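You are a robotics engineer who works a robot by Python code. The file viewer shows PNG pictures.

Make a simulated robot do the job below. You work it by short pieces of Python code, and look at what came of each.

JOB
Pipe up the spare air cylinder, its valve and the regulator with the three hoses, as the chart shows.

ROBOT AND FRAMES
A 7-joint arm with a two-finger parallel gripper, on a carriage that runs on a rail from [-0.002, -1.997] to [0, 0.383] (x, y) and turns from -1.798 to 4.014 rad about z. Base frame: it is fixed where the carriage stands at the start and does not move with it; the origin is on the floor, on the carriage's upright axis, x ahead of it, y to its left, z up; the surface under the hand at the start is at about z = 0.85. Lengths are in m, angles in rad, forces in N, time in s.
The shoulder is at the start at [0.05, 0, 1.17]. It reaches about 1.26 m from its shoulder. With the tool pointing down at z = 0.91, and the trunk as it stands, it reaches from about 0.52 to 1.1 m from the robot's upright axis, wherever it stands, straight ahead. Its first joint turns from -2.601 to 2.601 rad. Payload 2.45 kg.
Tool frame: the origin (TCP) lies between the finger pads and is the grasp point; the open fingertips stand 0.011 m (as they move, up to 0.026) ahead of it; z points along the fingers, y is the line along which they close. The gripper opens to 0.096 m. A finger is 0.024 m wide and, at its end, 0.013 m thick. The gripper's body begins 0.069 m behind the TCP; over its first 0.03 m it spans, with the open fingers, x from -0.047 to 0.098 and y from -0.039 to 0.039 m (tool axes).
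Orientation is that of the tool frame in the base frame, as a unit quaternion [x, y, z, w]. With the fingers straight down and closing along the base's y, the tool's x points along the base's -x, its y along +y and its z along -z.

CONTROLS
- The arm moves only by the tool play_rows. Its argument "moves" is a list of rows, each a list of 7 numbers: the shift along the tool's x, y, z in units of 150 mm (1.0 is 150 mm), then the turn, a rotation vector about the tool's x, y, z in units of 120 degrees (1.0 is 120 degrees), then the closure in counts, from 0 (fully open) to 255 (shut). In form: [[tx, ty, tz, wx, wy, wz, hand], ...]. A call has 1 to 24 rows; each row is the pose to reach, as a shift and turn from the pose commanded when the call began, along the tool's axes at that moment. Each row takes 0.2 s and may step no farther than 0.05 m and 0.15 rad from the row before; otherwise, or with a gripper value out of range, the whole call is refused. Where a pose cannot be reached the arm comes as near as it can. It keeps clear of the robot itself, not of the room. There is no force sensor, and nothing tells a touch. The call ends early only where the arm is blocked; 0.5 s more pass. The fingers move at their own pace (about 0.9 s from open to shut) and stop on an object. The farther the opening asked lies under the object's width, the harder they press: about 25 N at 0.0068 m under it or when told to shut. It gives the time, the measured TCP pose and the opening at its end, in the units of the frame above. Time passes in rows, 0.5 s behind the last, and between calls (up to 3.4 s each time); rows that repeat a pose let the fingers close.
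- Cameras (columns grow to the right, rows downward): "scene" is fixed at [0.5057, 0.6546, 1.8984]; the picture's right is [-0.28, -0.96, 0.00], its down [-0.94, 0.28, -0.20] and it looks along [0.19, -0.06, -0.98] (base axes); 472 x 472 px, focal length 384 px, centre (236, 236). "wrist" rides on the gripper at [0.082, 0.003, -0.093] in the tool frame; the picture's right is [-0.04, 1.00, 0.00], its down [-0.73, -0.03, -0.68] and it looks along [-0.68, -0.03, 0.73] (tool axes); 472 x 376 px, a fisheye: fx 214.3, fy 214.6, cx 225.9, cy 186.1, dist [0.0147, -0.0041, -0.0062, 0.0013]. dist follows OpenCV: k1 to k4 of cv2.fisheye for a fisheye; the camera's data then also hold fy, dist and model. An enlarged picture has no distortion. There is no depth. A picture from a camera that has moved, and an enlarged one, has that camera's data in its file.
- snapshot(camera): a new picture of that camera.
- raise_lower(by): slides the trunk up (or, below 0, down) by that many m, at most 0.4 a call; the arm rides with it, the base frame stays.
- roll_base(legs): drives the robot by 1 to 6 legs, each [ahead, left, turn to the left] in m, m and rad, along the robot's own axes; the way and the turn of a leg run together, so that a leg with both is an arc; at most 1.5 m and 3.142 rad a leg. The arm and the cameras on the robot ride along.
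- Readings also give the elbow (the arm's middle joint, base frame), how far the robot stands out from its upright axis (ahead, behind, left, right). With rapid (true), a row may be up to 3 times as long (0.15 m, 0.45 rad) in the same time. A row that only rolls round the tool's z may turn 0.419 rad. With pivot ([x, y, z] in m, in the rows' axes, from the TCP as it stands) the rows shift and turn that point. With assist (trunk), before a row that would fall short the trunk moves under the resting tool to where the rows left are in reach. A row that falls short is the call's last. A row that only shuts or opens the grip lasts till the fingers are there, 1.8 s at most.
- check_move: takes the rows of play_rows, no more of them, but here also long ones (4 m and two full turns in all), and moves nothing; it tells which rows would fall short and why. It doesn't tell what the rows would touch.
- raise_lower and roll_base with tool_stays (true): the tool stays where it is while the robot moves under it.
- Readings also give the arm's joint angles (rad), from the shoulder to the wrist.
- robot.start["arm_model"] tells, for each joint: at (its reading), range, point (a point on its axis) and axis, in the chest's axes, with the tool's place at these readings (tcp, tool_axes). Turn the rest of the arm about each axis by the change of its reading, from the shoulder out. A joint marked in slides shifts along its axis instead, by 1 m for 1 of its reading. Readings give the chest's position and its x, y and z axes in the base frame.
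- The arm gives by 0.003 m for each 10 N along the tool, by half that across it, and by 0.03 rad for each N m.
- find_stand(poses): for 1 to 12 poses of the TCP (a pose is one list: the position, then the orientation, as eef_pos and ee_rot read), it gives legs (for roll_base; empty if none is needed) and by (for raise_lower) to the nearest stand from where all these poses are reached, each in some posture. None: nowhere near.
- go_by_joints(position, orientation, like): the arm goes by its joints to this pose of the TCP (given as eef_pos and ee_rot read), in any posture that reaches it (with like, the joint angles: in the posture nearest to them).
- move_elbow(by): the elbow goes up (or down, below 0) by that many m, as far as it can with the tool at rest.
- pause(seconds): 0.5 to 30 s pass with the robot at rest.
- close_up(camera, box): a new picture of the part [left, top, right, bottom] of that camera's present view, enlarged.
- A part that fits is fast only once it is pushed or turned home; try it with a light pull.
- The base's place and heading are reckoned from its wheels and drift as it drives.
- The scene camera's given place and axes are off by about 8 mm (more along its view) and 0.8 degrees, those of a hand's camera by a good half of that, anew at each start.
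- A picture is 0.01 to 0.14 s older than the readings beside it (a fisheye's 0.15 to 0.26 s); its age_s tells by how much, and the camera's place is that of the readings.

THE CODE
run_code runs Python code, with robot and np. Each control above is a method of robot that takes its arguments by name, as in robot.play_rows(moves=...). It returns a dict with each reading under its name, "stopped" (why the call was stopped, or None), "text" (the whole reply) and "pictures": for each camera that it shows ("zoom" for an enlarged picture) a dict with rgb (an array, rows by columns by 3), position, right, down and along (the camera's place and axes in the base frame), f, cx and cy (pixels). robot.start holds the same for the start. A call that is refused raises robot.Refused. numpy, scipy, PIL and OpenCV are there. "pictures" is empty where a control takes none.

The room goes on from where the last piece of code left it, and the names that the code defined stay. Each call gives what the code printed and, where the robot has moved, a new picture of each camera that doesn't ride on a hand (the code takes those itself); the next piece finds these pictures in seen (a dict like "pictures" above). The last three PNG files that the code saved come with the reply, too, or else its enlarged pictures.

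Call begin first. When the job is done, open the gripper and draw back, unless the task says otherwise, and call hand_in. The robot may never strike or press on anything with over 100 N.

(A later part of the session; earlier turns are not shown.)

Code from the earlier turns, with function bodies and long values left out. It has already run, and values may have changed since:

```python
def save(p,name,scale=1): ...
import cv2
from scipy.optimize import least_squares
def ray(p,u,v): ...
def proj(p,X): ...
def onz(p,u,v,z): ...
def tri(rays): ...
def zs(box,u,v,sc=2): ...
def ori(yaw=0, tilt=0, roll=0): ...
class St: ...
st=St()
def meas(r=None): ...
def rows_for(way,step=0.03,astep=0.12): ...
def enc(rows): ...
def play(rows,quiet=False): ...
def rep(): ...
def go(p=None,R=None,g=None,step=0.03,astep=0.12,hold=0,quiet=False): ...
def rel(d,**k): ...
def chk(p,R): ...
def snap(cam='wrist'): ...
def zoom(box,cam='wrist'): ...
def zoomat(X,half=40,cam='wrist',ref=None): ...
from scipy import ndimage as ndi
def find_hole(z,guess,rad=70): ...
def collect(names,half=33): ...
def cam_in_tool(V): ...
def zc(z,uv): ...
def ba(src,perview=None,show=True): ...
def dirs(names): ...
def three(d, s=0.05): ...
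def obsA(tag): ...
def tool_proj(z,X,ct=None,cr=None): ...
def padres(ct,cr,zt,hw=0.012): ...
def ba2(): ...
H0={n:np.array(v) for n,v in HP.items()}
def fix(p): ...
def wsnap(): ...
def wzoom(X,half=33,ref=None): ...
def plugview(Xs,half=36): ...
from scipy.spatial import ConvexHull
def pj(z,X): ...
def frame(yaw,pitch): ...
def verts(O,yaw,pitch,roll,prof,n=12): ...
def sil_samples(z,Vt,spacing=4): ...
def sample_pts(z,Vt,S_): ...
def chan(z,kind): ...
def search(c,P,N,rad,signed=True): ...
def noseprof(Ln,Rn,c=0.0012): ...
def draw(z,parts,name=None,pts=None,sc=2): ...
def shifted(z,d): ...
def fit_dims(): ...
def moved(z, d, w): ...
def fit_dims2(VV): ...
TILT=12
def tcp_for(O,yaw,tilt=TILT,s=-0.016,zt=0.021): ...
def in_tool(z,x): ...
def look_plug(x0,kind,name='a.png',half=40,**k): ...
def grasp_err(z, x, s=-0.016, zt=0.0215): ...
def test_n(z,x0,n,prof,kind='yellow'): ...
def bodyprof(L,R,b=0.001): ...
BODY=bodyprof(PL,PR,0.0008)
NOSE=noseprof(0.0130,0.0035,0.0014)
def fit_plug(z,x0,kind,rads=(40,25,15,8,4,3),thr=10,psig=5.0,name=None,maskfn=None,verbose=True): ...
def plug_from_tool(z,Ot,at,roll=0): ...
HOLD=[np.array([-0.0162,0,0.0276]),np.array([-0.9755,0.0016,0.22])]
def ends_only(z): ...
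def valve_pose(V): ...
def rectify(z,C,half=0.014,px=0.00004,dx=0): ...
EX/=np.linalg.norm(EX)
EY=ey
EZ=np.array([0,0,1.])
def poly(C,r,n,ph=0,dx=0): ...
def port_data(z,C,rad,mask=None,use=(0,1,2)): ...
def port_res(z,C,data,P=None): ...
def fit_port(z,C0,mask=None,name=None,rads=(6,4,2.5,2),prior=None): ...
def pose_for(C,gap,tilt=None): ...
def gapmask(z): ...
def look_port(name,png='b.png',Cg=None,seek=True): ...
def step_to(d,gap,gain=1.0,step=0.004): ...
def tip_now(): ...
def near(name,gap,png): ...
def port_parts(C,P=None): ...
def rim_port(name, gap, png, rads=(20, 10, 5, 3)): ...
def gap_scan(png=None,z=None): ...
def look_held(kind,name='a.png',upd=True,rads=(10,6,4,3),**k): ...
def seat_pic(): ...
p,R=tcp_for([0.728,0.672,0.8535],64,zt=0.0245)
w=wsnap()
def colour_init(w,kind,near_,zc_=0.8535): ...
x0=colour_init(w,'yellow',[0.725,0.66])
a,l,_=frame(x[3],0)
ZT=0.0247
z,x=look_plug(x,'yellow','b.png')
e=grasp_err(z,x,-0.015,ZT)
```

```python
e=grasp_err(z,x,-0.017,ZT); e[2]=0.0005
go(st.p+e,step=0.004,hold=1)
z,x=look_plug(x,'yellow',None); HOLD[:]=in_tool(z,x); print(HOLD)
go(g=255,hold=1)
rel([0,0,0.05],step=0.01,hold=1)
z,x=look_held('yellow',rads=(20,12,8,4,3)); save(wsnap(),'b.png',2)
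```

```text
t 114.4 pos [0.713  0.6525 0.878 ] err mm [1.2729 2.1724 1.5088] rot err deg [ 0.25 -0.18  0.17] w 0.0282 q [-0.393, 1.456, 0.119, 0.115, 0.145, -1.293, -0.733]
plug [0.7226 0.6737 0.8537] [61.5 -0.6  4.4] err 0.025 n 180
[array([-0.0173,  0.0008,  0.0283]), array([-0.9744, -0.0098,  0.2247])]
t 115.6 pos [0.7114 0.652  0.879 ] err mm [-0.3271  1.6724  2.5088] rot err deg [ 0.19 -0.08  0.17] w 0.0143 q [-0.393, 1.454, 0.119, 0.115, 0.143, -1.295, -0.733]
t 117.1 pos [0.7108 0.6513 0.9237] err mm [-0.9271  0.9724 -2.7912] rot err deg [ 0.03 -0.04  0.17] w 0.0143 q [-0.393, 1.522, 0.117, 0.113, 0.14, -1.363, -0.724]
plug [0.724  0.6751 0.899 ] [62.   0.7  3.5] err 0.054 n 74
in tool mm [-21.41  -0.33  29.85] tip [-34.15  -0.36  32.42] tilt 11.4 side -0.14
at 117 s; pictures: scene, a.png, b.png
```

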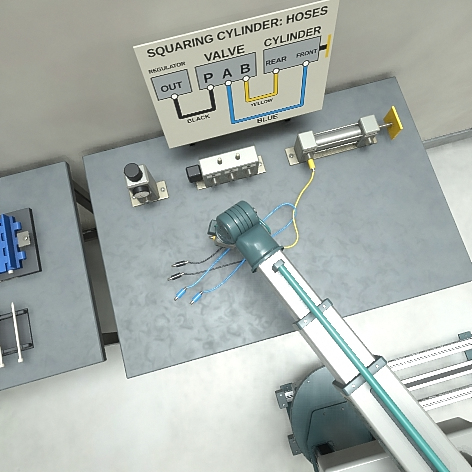

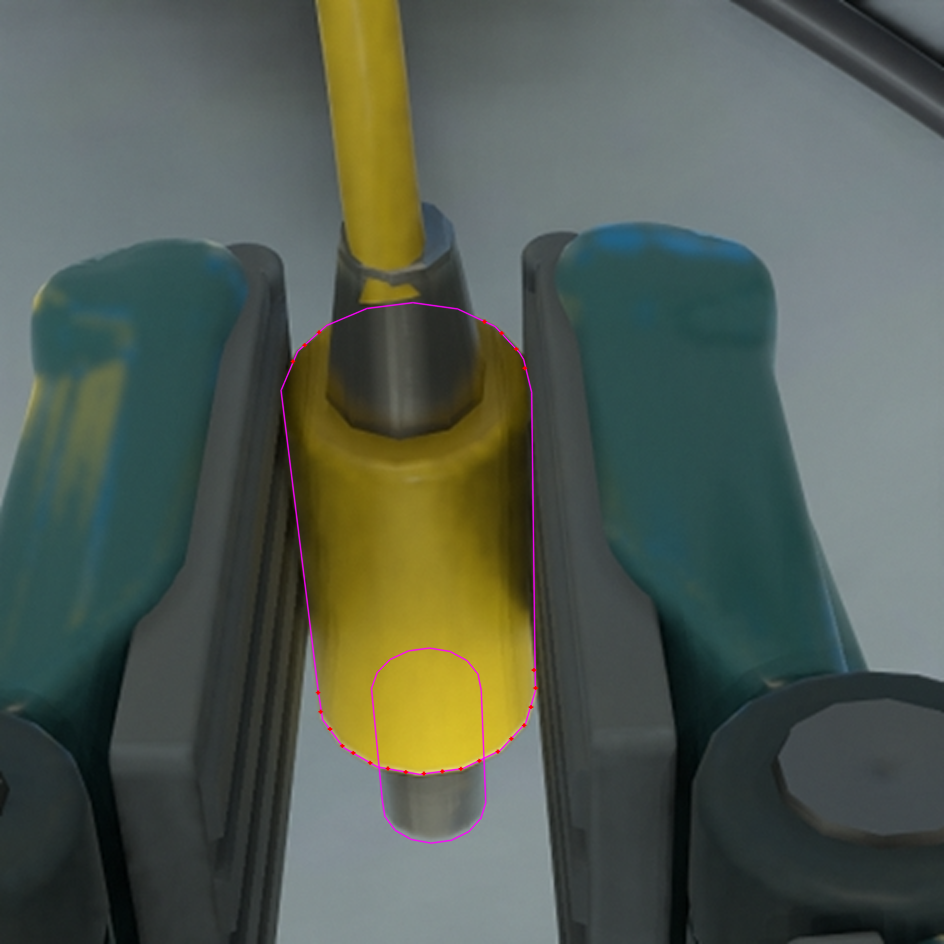

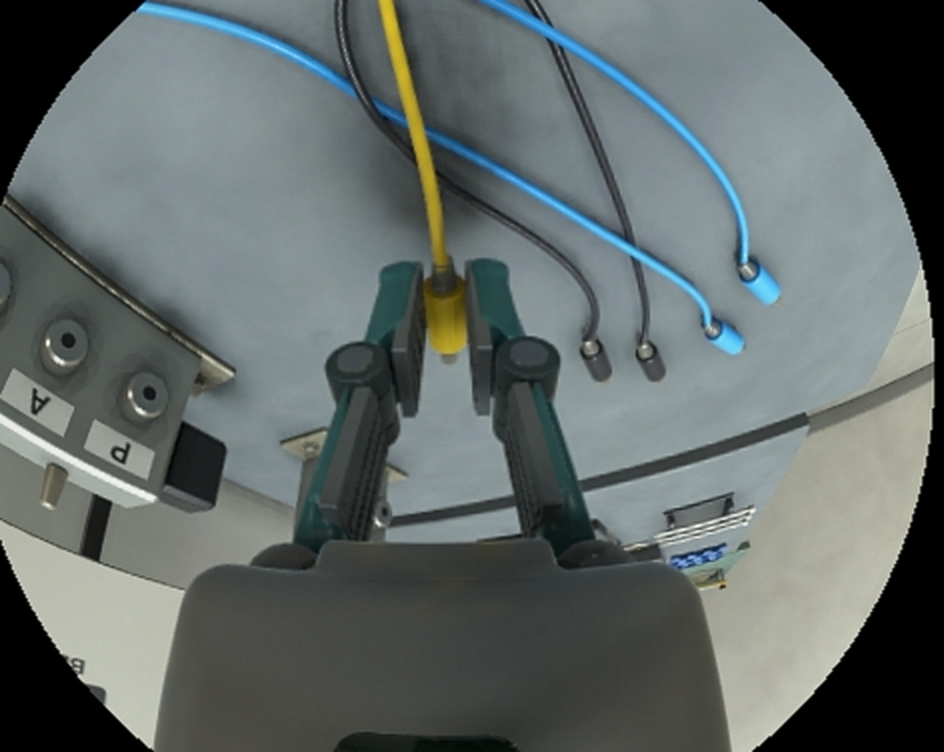

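```python
print(HOLD)
go([0.755,0.59,0.93],ori(25,12),step=0.015,astep=0.08)
p,R=pose_for(H0['B'],0.04,12); go(p,R,step=0.015,astep=0.08)
p,R=pose_for(H0['B'],0.025,12); go(p,R,step=0.008,hold=1)
z,x=look_held('yellow'); z,C,d=look_port('B'); save(wsnap(),'c.png',2)
```

```text
[array([-0.0214, -0.0003,  0.0299]), array([-0.9803, -0.0025,  0.1976])]
t 119.4 pos [0.7559 0.59   0.9317] err mm [0.9 0.  1.7] rot err deg [ 0.12 -0.32 -0.03] w 0.0143 q [-0.328, 1.532, 0.12, 0.117, 0.024, -1.319, -0.124]
t 121.2 pos [0.7892 0.5274 0.9252] err mm [ 0.1428  0.4535 -0.0122] rot err deg [ 0.04 -0.17  0.  ] w 0.0143 q [-0.257, 1.524, 0.129, 0.126, -0.054, -1.318, 0.258]
t 122.1 pos [0.8038 0.5277 0.9253] err mm [-0.2569  0.8435  0.0878] rot err deg [ 0.04 -0.06  0.  ] w 0.0143 q [-0.251, 1.525, 0.136, 0.133, -0.052, -1.319, 0.251]
plug [0.8311 0.5272 0.8999] [-0.2  1.4  6.4] err 0.099 n 69
in tool mm [-21.65  -0.27  30.1 ] tip [-34.43  -0.22  32.51] tilt 10.69 side 0.22
port [0.871  0.5275 0.9015] fit 0.223 [90, 104, 67] hole - tip mm [26.93  0.53  1.25] plug yaw,pitch [-0.18  1.39]
at 122 s; pictures: scene, a.png, b.png, c.png
```

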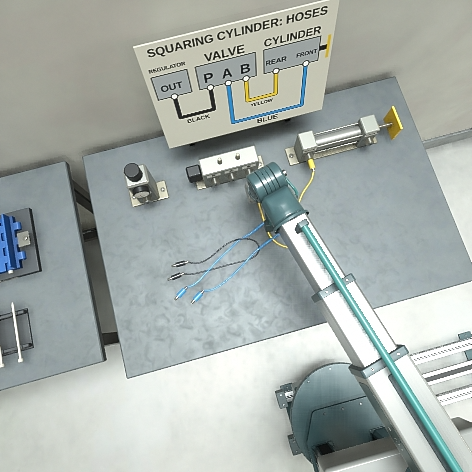

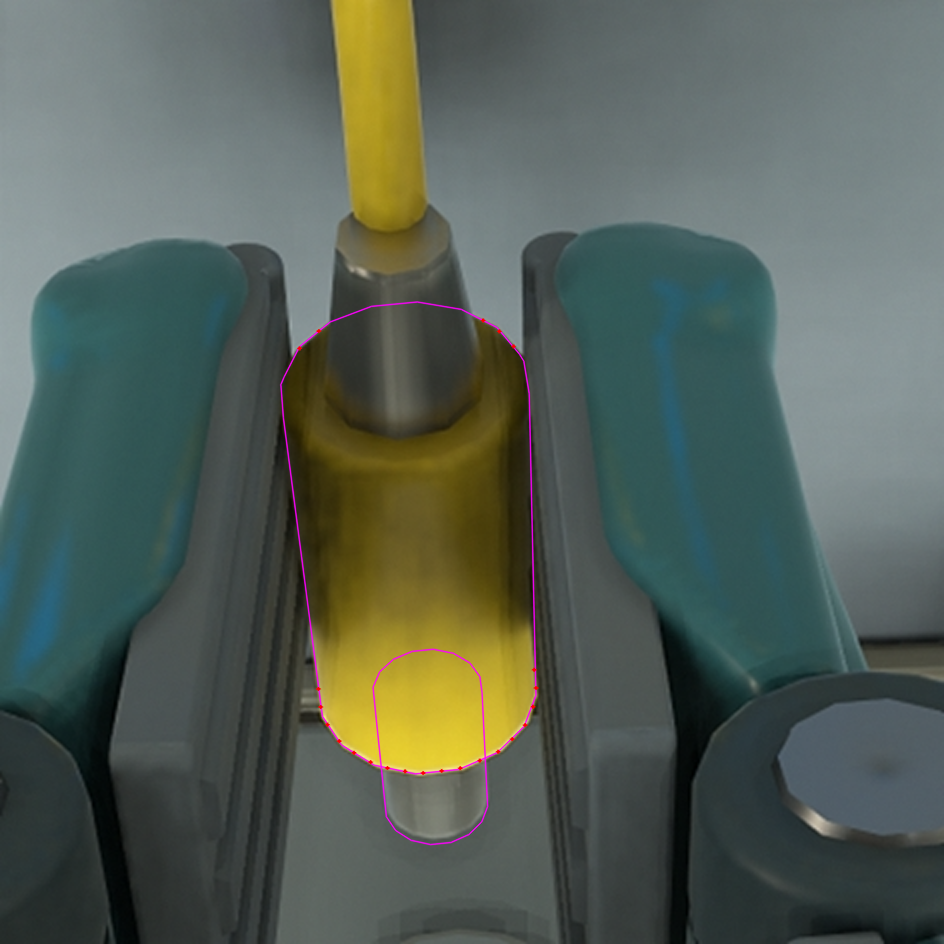

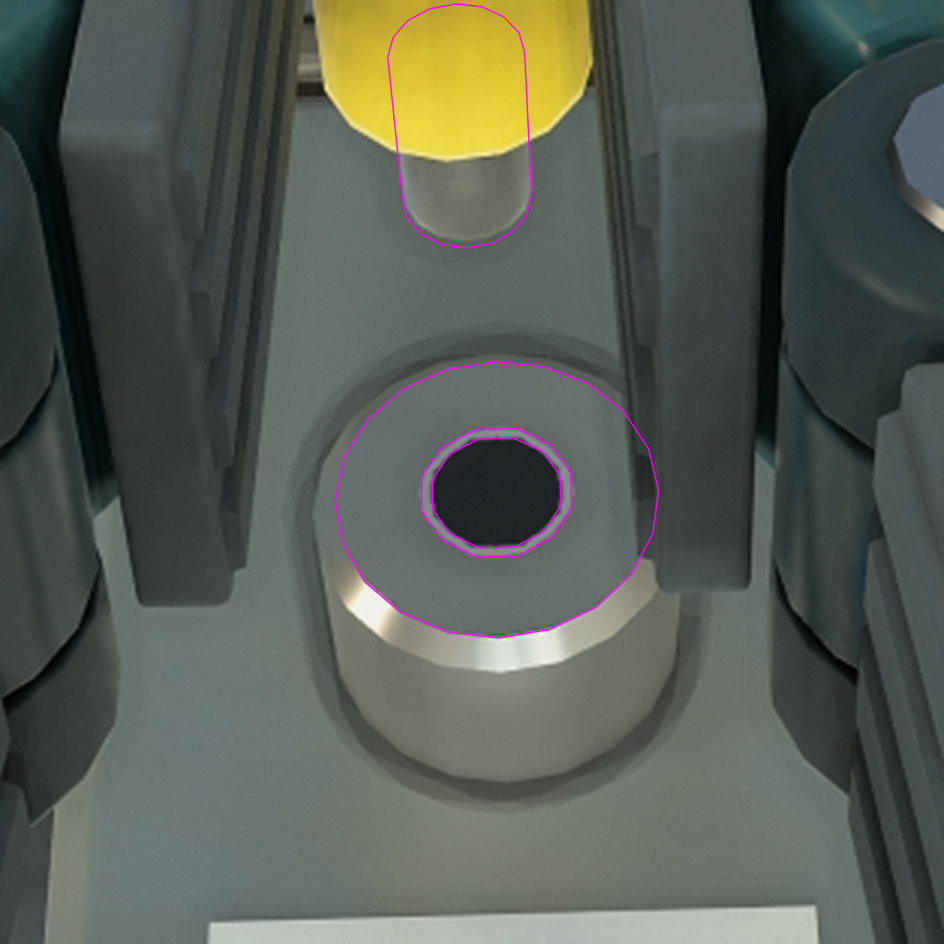

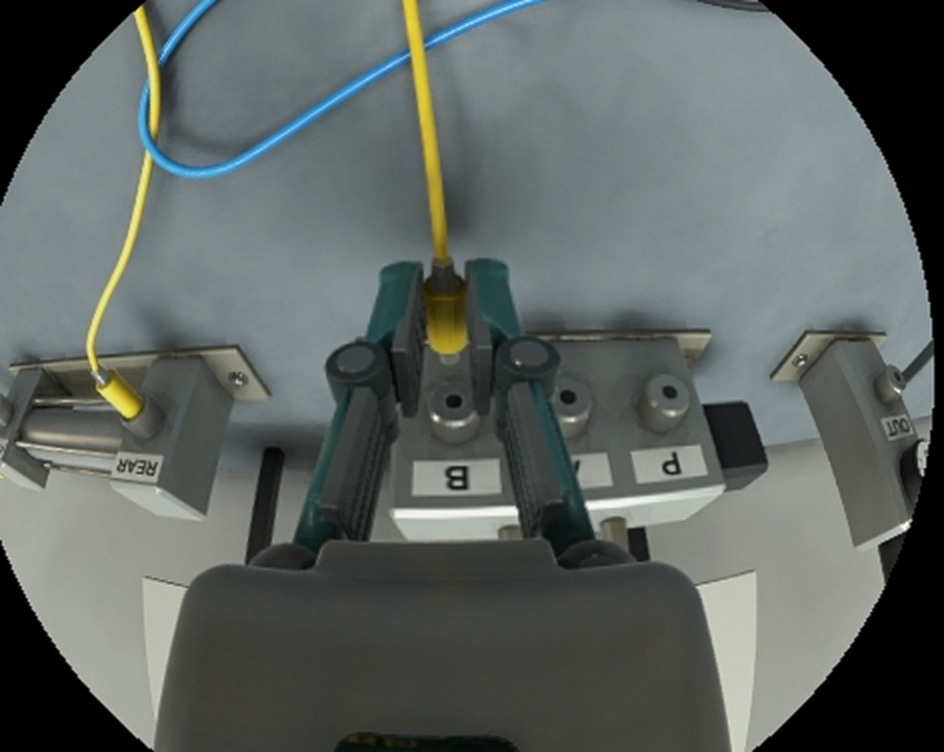

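```python
def cgrad_search(z,P,N,rad):
    im=cv2.GaussianBlur(np.asarray(z['rgb']).astype(np.float32),(0,0),0.8)
    ts=np.arange(-rad,rad+0.01,0.25); T=np.c_[-N[:,1],N[:,0]]; G=0
    for ch in range(3):
        prof=0
        for k in (-1,0,1):
            Q=P[:,None,:]+ts[None,:,None]*N[:,None,:]+k*T[:,None,:]-0.5
            prof=prof+ndi.map_coordinates(im[...,ch],[Q[...,1],Q[...,0]],order=1,mode='nearest')/3
        G=G+(ndi.gaussian_filter1d(prof,2,axis=1,order=1)*4)**2
    G=np.sqrt(G/3); k=G[:,2:-2].argmax(1)+2
    return P+ts[k][:,None]*N,G[np.arange(len(k)),k]
def refine_nose(z,x,kind,name=None,thr=6):
    c=chan(z,kind); m_end=ends_only(z); XS=[0.001]*3+[0.02]*2+[0.1]; x=np.array(x); r0=x[5]
    for rad in (5,3,2.5):
        Vb=verts(x[:3],*x[3:6],BODY); Sb=sil_samples(z,Vb,2); P=sample_pts(z,Vb,Sb); Qb,g=search(c,P,Sb[:,3:5],min(rad,3)); m=(g>thr)&m_end(P,x); Sb,Qb=Sb[m],Qb[m]
        Vn=verts(x[:3],*x[3:6],NOSE); Sn=sil_samples(z,Vn,2); P=sample_pts(z,Vn,Sn)
        Pb=pj(z,Vb); hb=Pb[ConvexHull(Pb).vertices].astype(np.float32)
        out=np.array([cv2.pointPolygonTest(hb,(float(u),float(v)),True)<-5 for u,v in P])
        Qn,g=search(chan(z,'grey'),P,Sn[:,3:5],rad,signed=False); m=out&(g>2.5); Sn,Qn=Sn[m],Qn[m]
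        def f(x): return np.r_[((sample_pts(z,verts(x[:3],*x[3:6],BODY),Sb)-Qb)*Sb[:,3:5]).sum(1),0.7*((sample_pts(z,verts(x[:3],*x[3:6],NOSE),Sn)-Qn)*Sn[:,3:5]).sum(1)]
        s=least_squares(f,x,loss='cauchy',f_scale=0.5 if rad<4 else 1.5,x_scale=XS,max_nfev=40); x=s.x
    if name: draw(z,[verts(x[:3],*x[3:6],BODY),verts(x[:3],*x[3:6],NOSE)],name,pts=np.vstack([Qb[::3],Qn[::3]]))
    Ot,at=in_tool(z,x); print('with nose: in tool mm',(Ot*1000).round(2),'tip',((Ot+0.013*at)*1000).round(2),'tilt',np.degrees(np.arcsin(at[2])).round(2),'side',np.degrees(np.arcsin(at[1])).round(2),'err',np.mean(np.minimum(s.fun**2,1)).round(3))
    return x
z,x=look_held('yellow',None); x=refine_nose(z,x,'yellow','a.png'); HOLD[:]=in_tool(z,x)
z,C,d=look_port('B',None)
step_to(d,0.014); z,C,d=near('B',0.014,None)
step_to(d,0.008); z,C,d=near('B',0.008,'b.png')
```

```text
plug [0.8315 0.5272 0.8996] [-0.3  2.   5.5] err 0.116 n 72
in tool mm [-22.02  -0.29  30.48] tip [-34.82  -0.26  32.76] tilt 10.11 side 0.14
with nose: in tool mm [-20.63  -0.21  29.09] tip [-33.31  -0.18  31.95] tilt 12.72 side 0.15 err 0.128
port [0.871  0.5275 0.9015] fit 0.224 [90, 104, 67] hole - tip mm [28.15  0.49  0.93] plug yaw,pitch [-0.24 -0.64]
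port [0.8696 0.5268 0.9017] fit 0.257 [96, 99, 75] hole - tip mm [11.32  0.   -0.52] plug yaw,pitch [-0.24 -0.54]
port [0.8701 0.5276 0.9015] fit 0.248 [81, 91, 76] hole - tip mm [ 9.59 -0.19 -0.22] plug yaw,pitch [-0.23 -0.52]
at 124 s; pictures: scene, a.png, b.png
```

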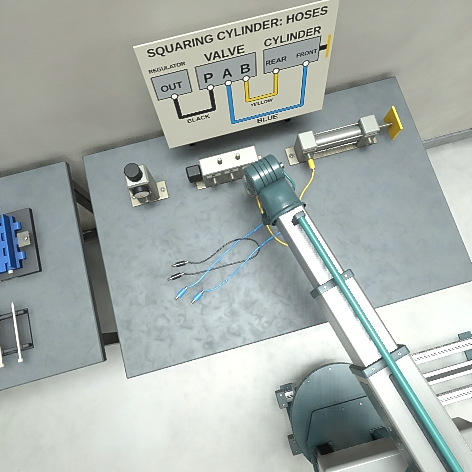

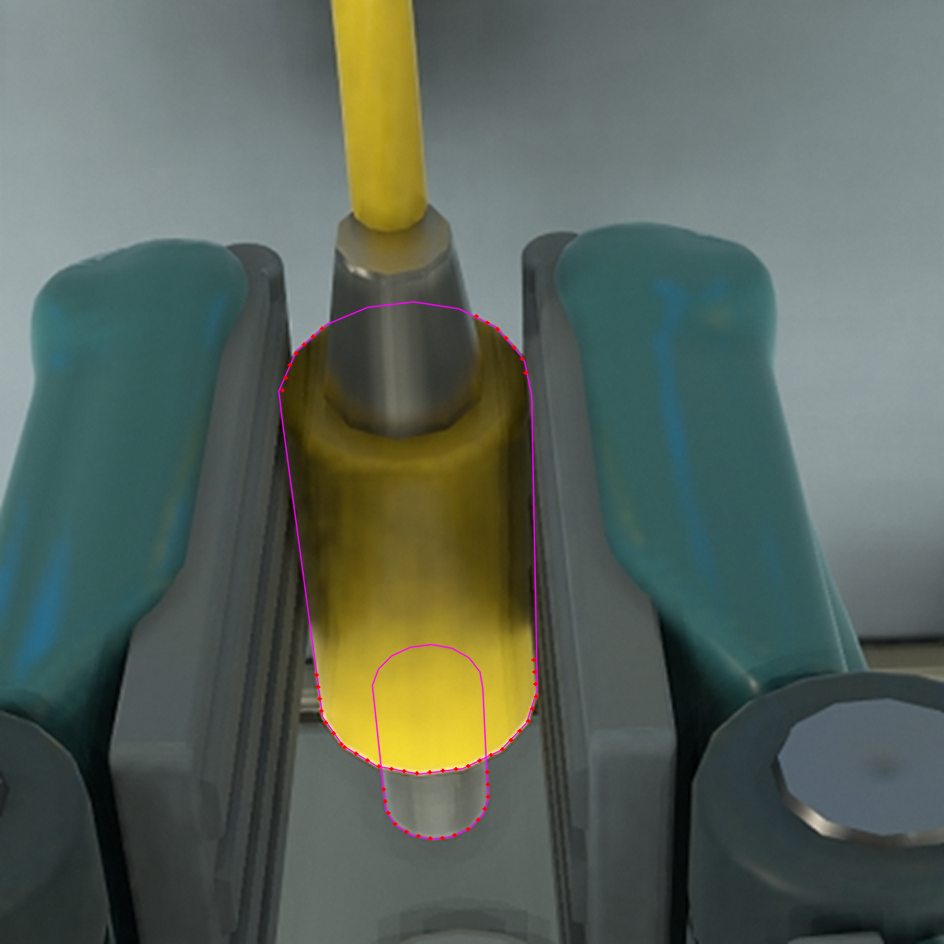

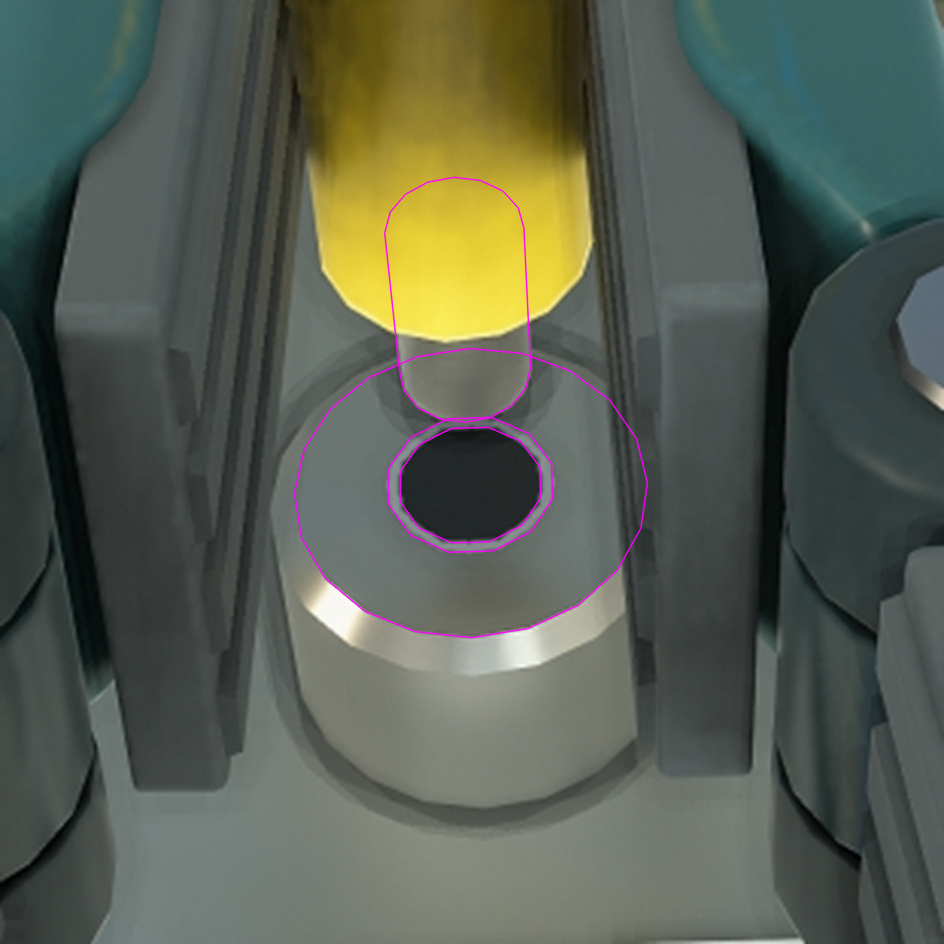

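```python
step_to(d,0.004); z,C,d=near('B',0.003,'a.png')
if np.hypot(d[1],d[2])<0.0012:
    rel(EX*(d[0]+0.004)+0.7*(EY*d[1]+EZ*d[2]),step=0.002,hold=1); gap_scan('b.png')
```

```text
port [0.8691 0.5271 0.9024] fit 0.257 [62, 77, 81] hole - tip mm [ 2.54 -0.47  1.36] plug yaw,pitch [-0.32 -0.64]
at 125 s; pictures: scene, a.png
```

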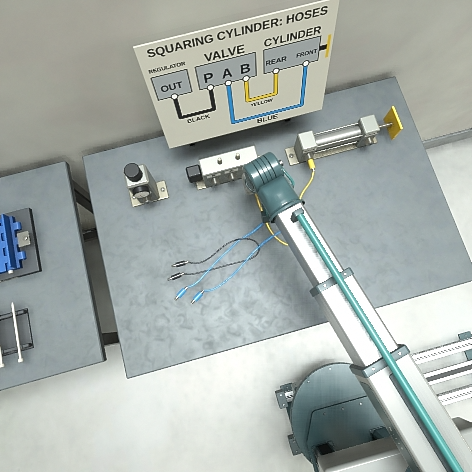

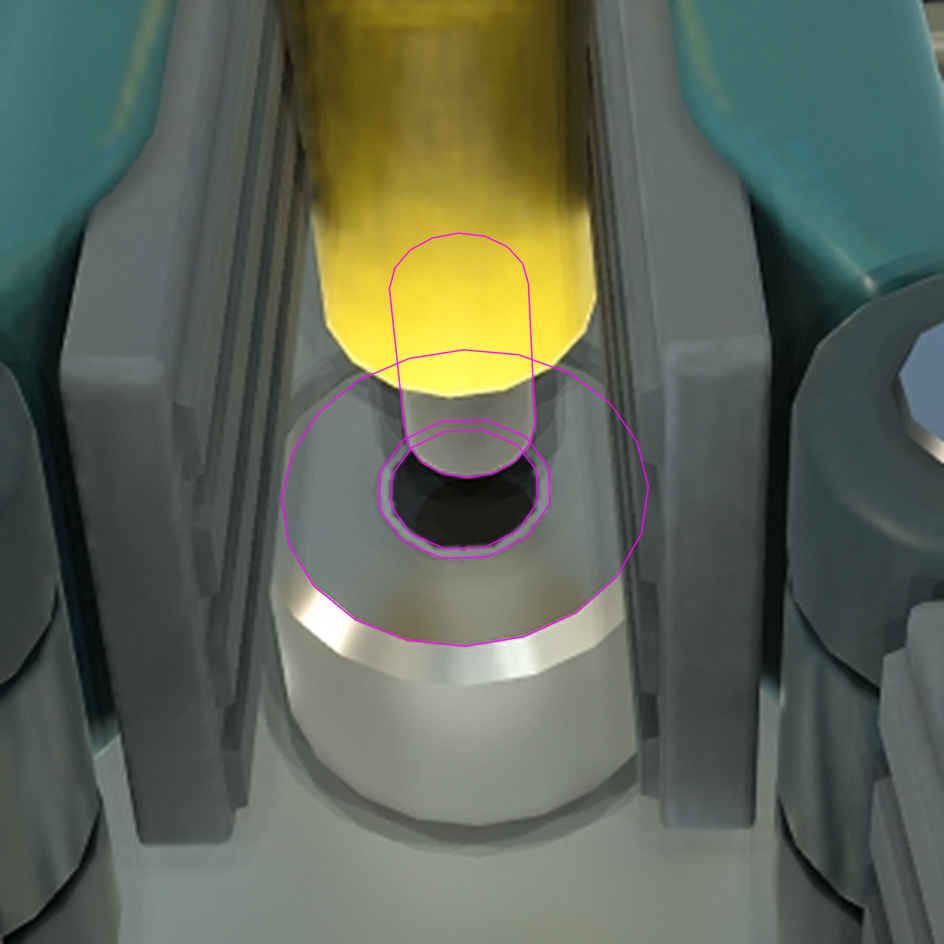

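```python
rel(EX*0.001+0.7*(EY*d[1]+EZ*d[2]),hold=1); z,C,d=near('B',0.002,'a.png')
if np.hypot(d[1],d[2])<0.0012:
    rel(EX*(d[0]+0.004)+0.5*(EY*d[1]+EZ*d[2]),step=0.002,hold=1); gap_scan('b.png')
```

```text
t 125.3 pos [0.8283 0.5277 0.927 ] err mm [0.1845 1.0207 0.6409] rot err deg [ 0.04 -0.17  0.  ] w 0.0143 q [-0.244, 1.529, 0.148, 0.145, -0.052, -1.321, 0.244]
port [0.8687 0.5265 0.9028] fit 0.266 [57, 67, 80] hole - tip mm [ 1.03 -0.75  1.1 ] plug yaw,pitch [-0.24 -0.6 ]
at 125 s; pictures: scene, a.png
```

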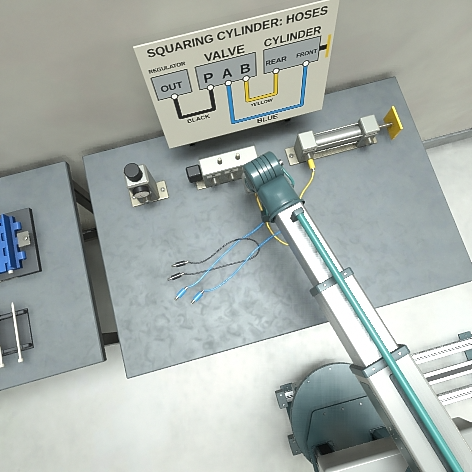

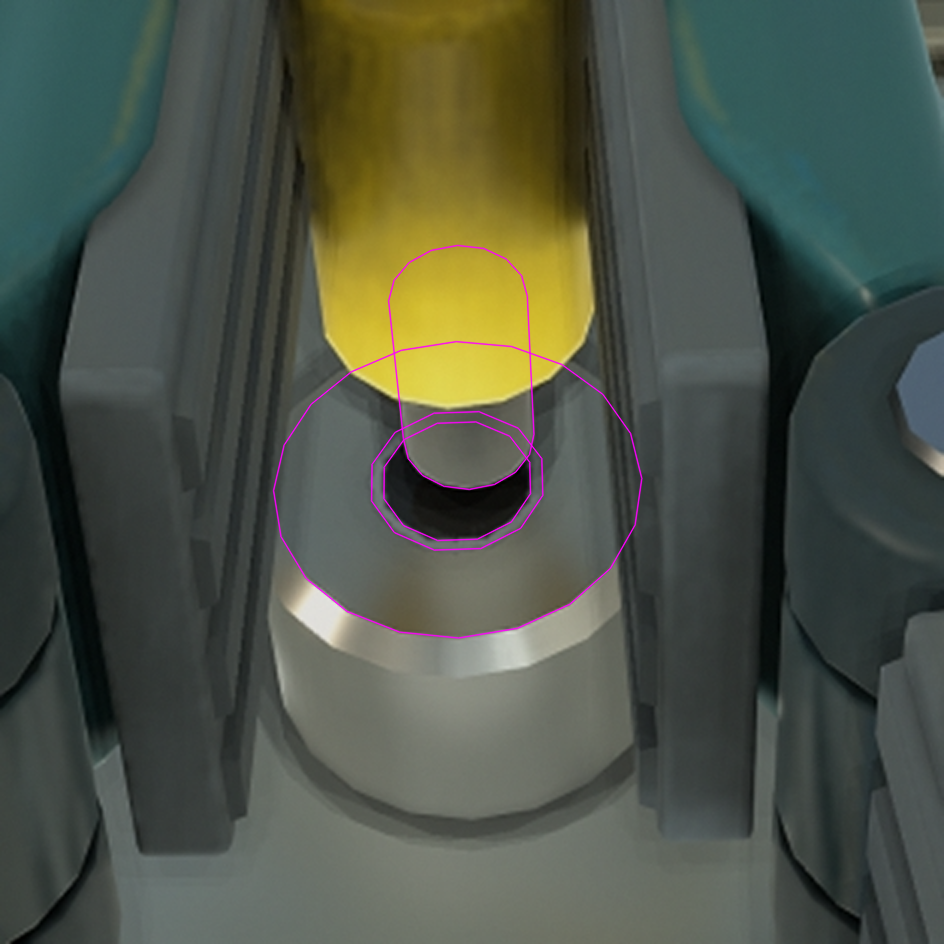

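```python
ims=[]
rel(EX*0.005+EY*d[1]+EZ*0.0003,step=0.002,hold=1); g_=gap_scan('a.png')
z,x=look_held('yellow',None,upd=False)
```

```text
t 126.3 pos [0.8327 0.5279 0.9264] err mm [-0.411   1.9976 -0.2591] rot err deg [-0.07 -0.06 -0.12] w 0.0143 q [-0.243, 1.529, 0.15, 0.147, -0.052, -1.326, 0.244]
gap body-face mm 10.2 score 11.9 8.3
plug [0.8598 0.5271 0.9012] [-0.5 -0.3  3.6] err 0.104 n 72
in tool mm [-21.17  -0.29  29.78] tip [-33.88  -0.29  32.51] tilt 12.13 side 0.01
at 126 s; pictures: scene, a.png
```

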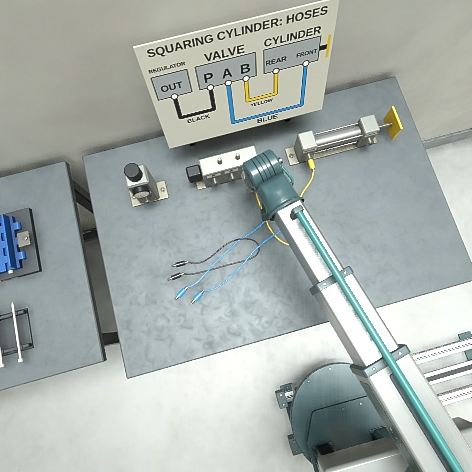

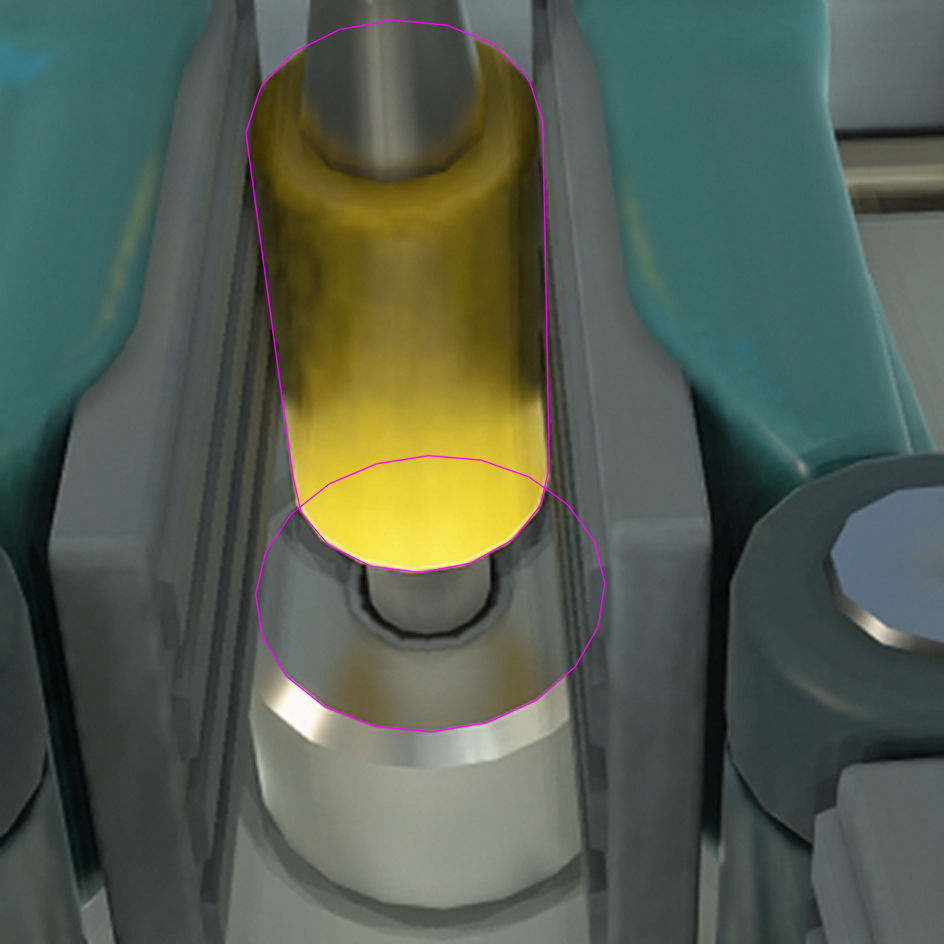

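```python
def push_home(g0,maxextra=0.010):
    tot=0; g_=g0
    while g_>0.0006 and tot<g0+maxextra:
        s_=0.004 if g_>0.003 else 0.0025
        rel(EX*s_,step=0.002,hold=1); tot+=s_
        g_=gap_scan('b.png'); seat_pic()
    return g_
ims=[]; push_home(g_)
```

```text
t 127.1 pos [0.8357 0.5267 0.9257] err mm [-1.4109  0.8216 -0.9591] rot err deg [ 0.05 -0.06 -0.11] w 0.0143 q [-0.241, 1.529, 0.152, 0.148, -0.049, -1.326, 0.241]
gap body-face mm 8.0 score 12.0 8.9
t 127.7 pos [0.837  0.5273 0.9269] err mm [-4.1108  1.4456  0.2409] rot err deg [0.04 0.41 0.  ] w 0.0143 q [-0.239, 1.529, 0.154, 0.15, -0.047, -1.332, 0.239]
gap body-face mm 5.3 score 12.0 9.0
t 128.7 pos [0.8422 0.526  0.9266] err mm [-2.9108  0.1696 -0.0591] rot err deg [0.04 0.41 0.  ] w 0.0143 q [-0.237, 1.529, 0.155, 0.152, -0.045, -1.333, 0.236]
gap body-face mm 1.9 score 12.0 9.0
t 129.4 pos [0.8419 0.5283 0.9267] err mm [-5.7107  2.4846  0.0409] rot err deg [0.03 0.64 0.12] w 0.0143 q [-0.237, 1.531, 0.157, 0.154, -0.045, -1.337, 0.236]
gap body-face mm 0.1 score 12.0 10.4
at 129 s; pictures: scene, b.png, c.png
```

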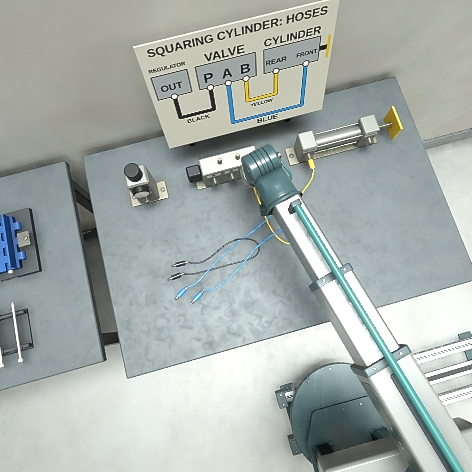

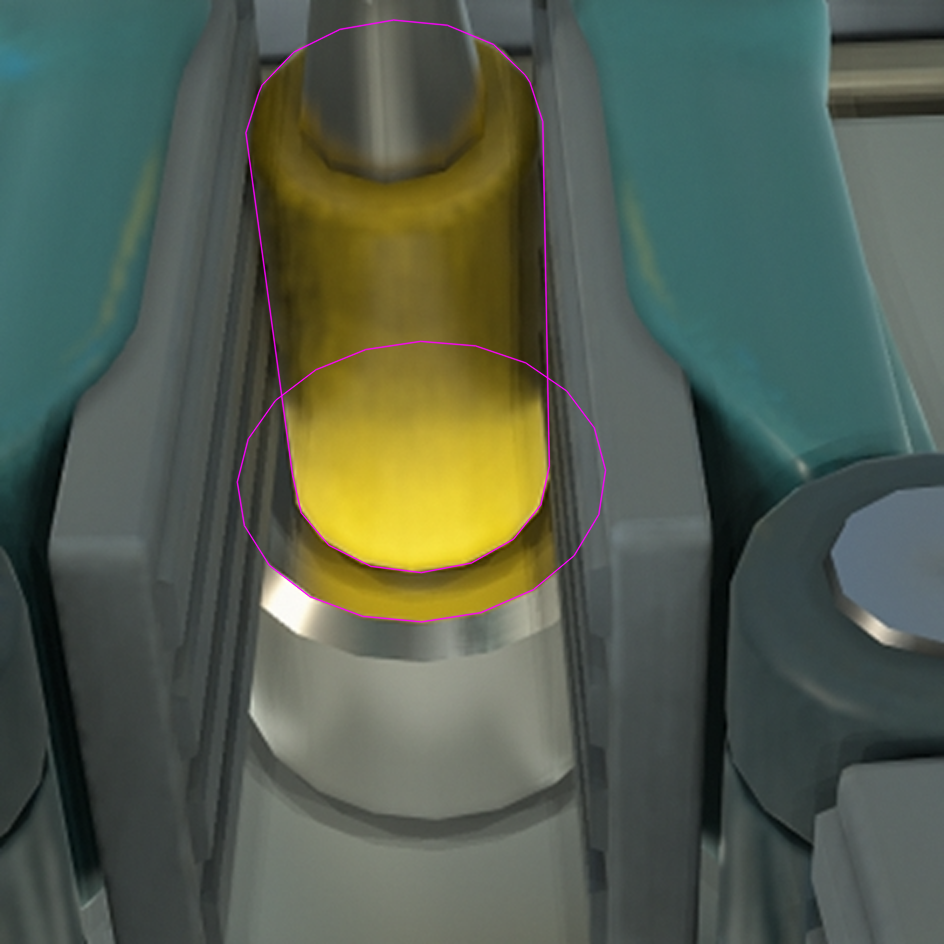

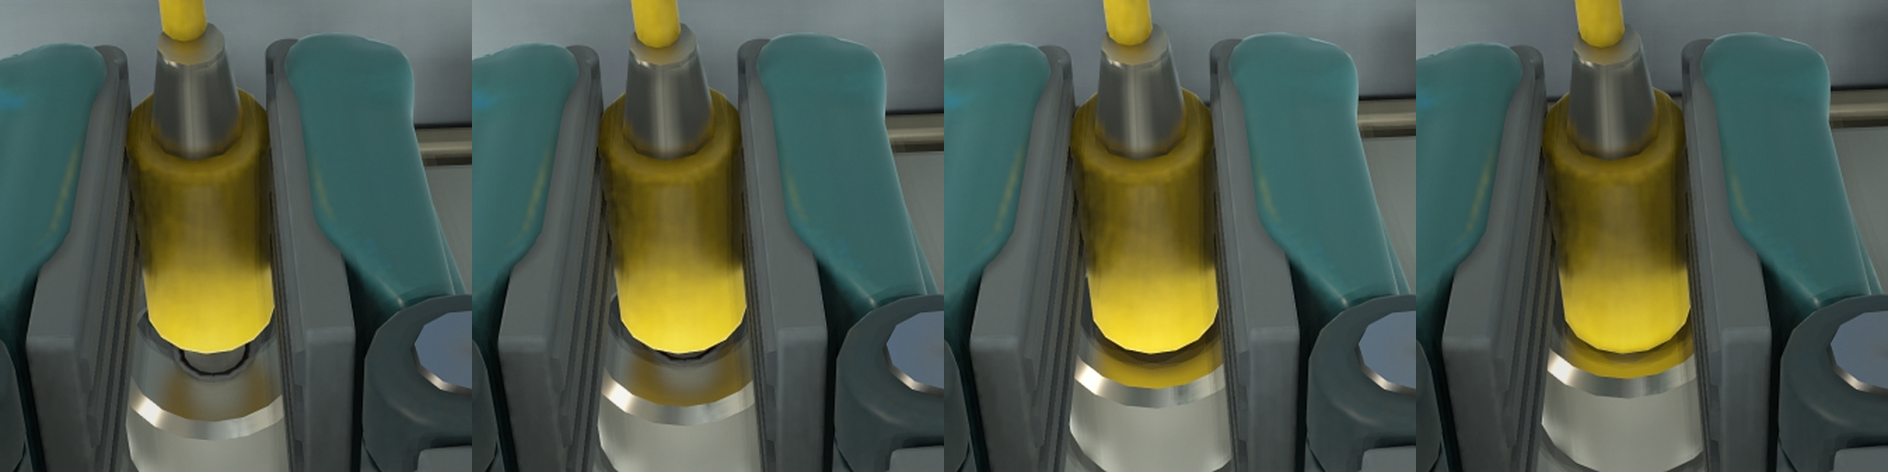

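```python
def finish(name,extra=0.0015):
    global ims
    ims=[]
    rel(EX*extra,hold=1); g1=gap_scan(); seat_pic()
    err=(meas()[0]-st.p)@EX
    rel(EX*(err-0.003),step=0.003,hold=1); g2=gap_scan(); seat_pic()
    print('light pull moved it by mm',round((g2-g1)*1000,1))
    rel(EX*0.006,step=0.003,hold=1); g3=gap_scan(); seat_pic()
    return g1,g2,g3
def release(name):
    rel(-EX*0.002,quiet=True); go(g=180,hold=1,quiet=True)
    rel([-0.006,0,0.03],step=0.01,quiet=True); rel([-0.02,0,0.02],step=0.02,hold=1)
    w=wsnap(); save(w,'a.png',2); z=wzoom(H0[name]-EX*0.01,33,w); save(z,'b.png',2)
gs_=finish('B')
if max(gs_)<0.0007: release('B')
```

```text
t 129.9 pos [0.842  0.5283 0.9267] err mm [-7.1107  2.4936  0.0409] rot err deg [0.03 0.64 0.12] w 0.0143 q [-0.237, 1.529, 0.157, 0.154, -0.045, -1.339, 0.236]
gap body-face mm -0.7 score 12.0 10.9
t 131.0 pos [0.8416 0.5282 0.9262] err mm [ 2.6147  2.3328 -0.4591] rot err deg [ 0.05 -0.17 -0.11] w 0.0143 q [-0.239, 1.529, 0.154, 0.152, -0.049, -1.321, 0.239]
gap body-face mm -0.6 score 12.0 10.0
light pull moved it by mm 0.1
t 131.8 pos [0.8418 0.5282 0.9265] err mm [-3.1852  2.3688 -0.1591] rot err deg [0.14 0.18 0.13] w 0.0143 q [-0.237, 1.529, 0.155, 0.152, -0.047, -1.33, 0.236]
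gap body-face mm -0.5 score 12.0 10.0
t 135.2 pos [0.8181 0.5271 0.9761] err mm [ 1.1147  1.2568 -0.5591] rot err deg [0.14 0.07 0.13] w 0.0278 q [-0.244, 1.593, 0.143, 0.14, -0.047, -1.393, 0.239]
at 135 s; pictures: scene, c.png, a.png, b.png
```

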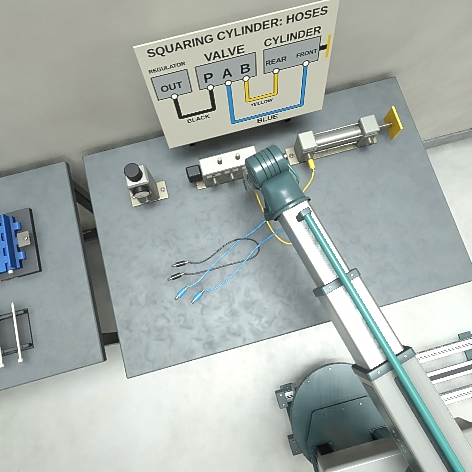

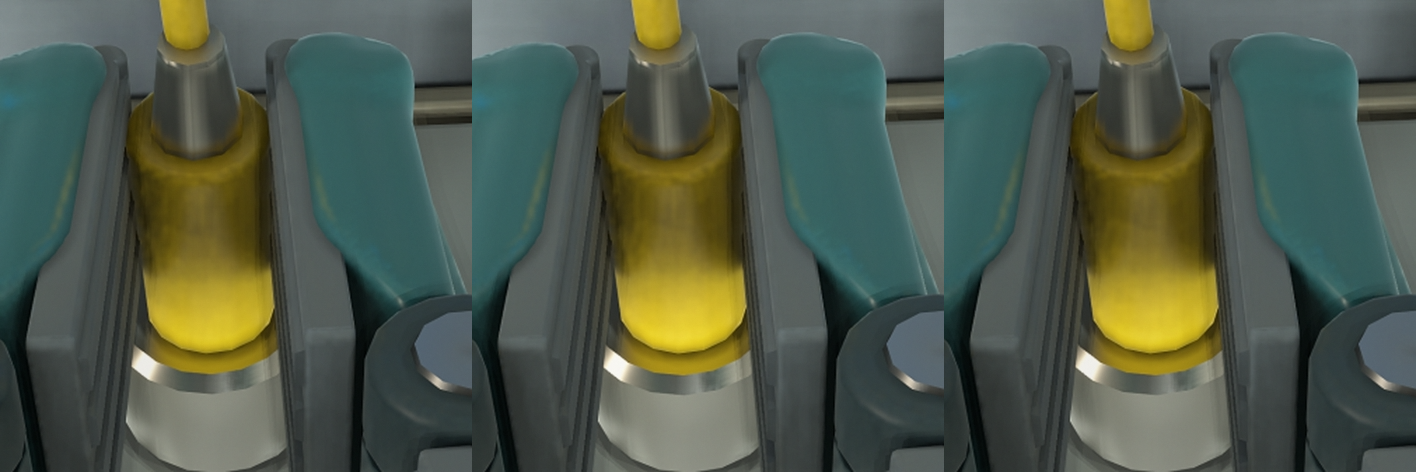

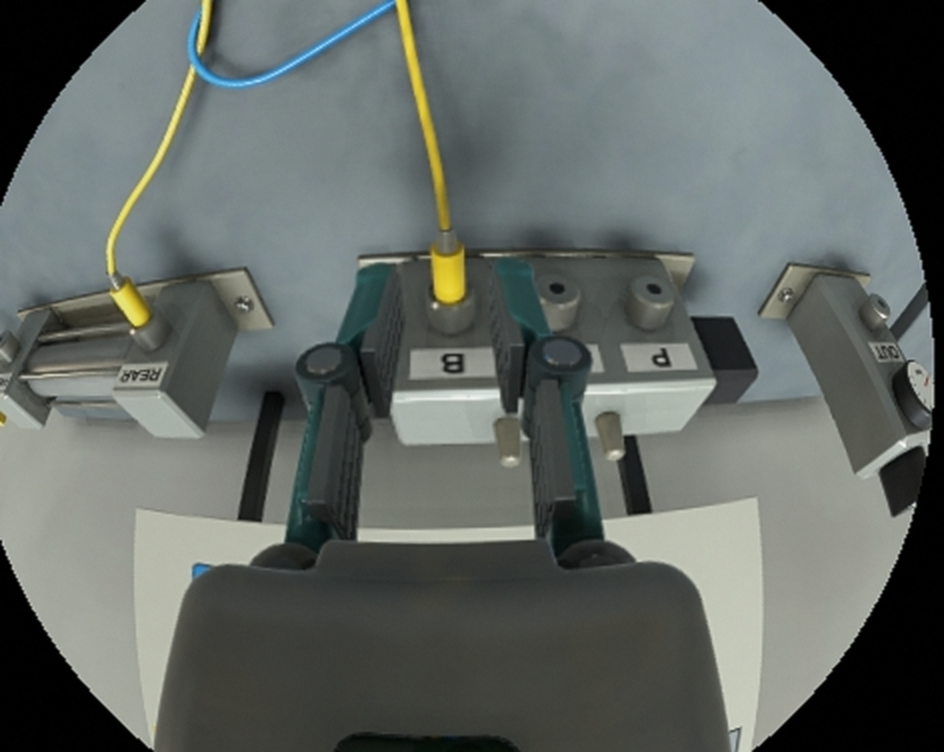

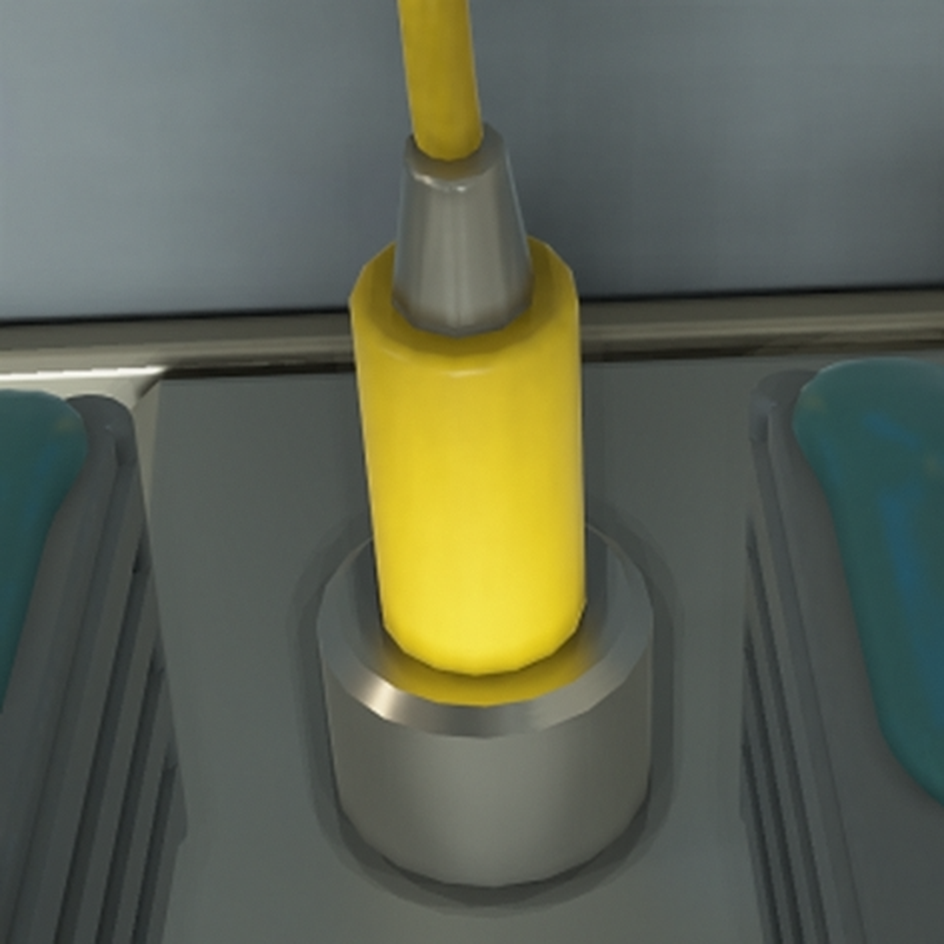

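```python
go([0.76,0.50,1.0],ori(0,12)); go([0.70,0.22,1.03],ori(0,12),hold=1)
s1=zoom([150,150,340,330],'scene'); save(s1,'a.png',2); print(s1['f'],s1['cx'],s1['cy'])
```

```text
t 136.2 pos [0.7627 0.5033 0.9999] err mm [ 2.7  3.3 -0.1] rot err deg [ 0.14 -0.05 -0.22] w 0.0278 q [-0.23, 1.632, 0.113, 0.11, -0.044, -1.428, 0.222]
t 138.8 pos [0.6988 0.2226 1.0296] err mm [-1.2  2.6 -0.4] rot err deg [ 0.14  0.07 -0.22] w 0.0278 q [0.206, 1.684, 0.084, 0.08, 0.047, -1.482, -0.215]
952.7 213.6 226.1
at 139 s; pictures: scene, a.png
```

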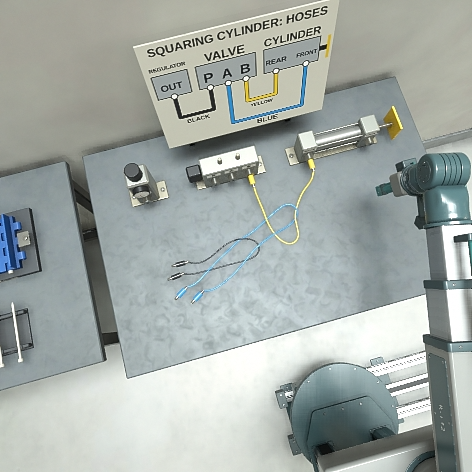

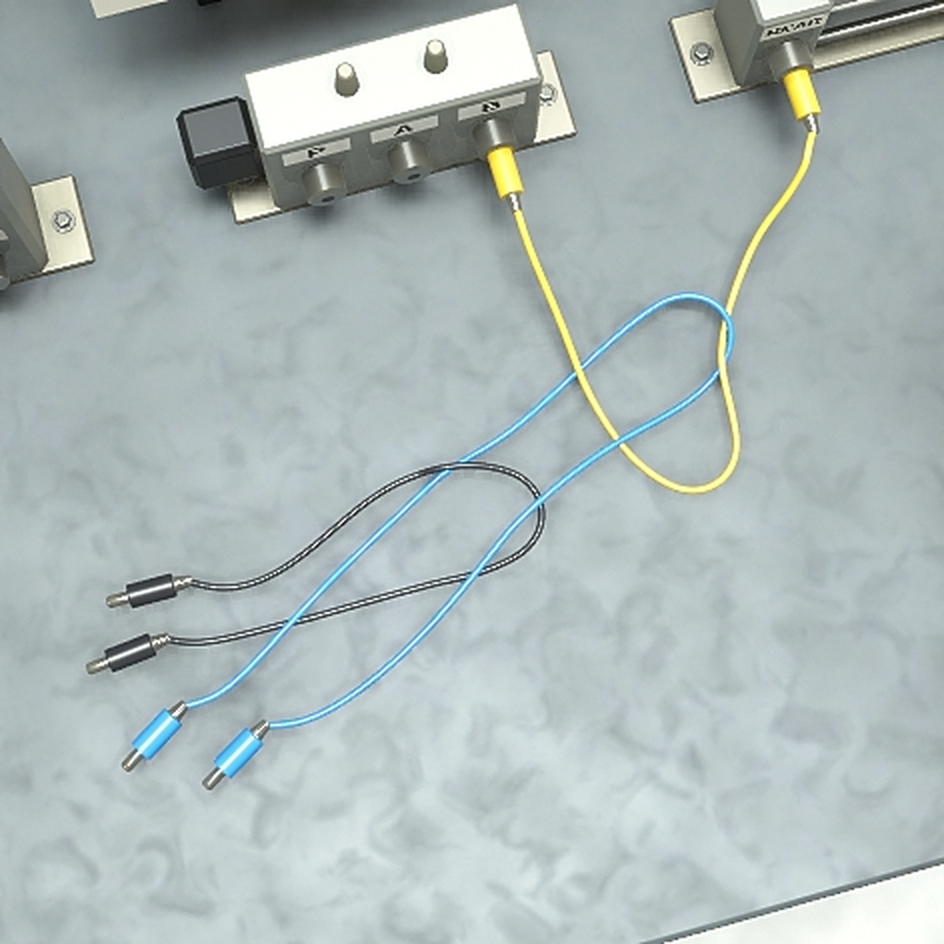

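```python
OFF=np.array([0.010,0.016,0])
def scene_plug(s1,tail,tip):
    A=onz(s1,tail[0]/2,tail[1]/2,0.86)+OFF; B=onz(s1,tip[0]/2,tip[1]/2,0.86)+OFF; a=(B-A)/np.linalg.norm(B-A)
    O=B-0.013*a; O[2]=0.8535; return O,np.degrees(np.arctan2(a[1],a[0]))
O,yw=scene_plug(s1,(265,724),(208,787)); print(O,yw)
p,R=tcp_for(O,yw,zt=ZT)
print(chk(p,R))
go([0.66,0.55,1.0],ori(50,12)); go(p+[0,0,0.10],R); go(p+[0,0,0.04],R,hold=1)
w=wsnap(); save(w,'b.png',2)
x0=colour_init(w,'blue',O); print(x0)
z,x=look_plug(x0,'blue')
```

```text
[0.5855 0.7637 0.8535] 121.7787044690207
every row is in reach
t 141.6 pos [0.66   0.5525 0.9988] err mm [ 0.   2.5 -1.2] rot err deg [-0.32 -0.19  0.05] w 0.0278 q [-0.284, 1.639, 0.073, 0.072, 0.112, -1.464, -0.606]
t 144.3 pos [0.5978 0.7476 0.9772] err mm [ 1.2012  1.8308 -0.4602] rot err deg [-0.37 -0.24  0.14] w 0.0278 q [-0.569, 1.599, 0.106, 0.105, 0.202, -1.599, -1.566]
t 145.4 pos [0.5974 0.7458 0.9173] err mm [ 0.8012  0.0308 -0.3602] rot err deg [-0.31 -0.15  0.15] w 0.0278 q [-0.567, 1.511, 0.106, 0.105, 0.206, -1.511, -1.585]
[0.5759 0.77   0.8535 2.1041 0.     0.    ]
plug [0.5773 0.7674 0.8524] [120.5   0.2  20.3] err 0.035 n 148
at 145 s; pictures: scene, b.png, a.png
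```

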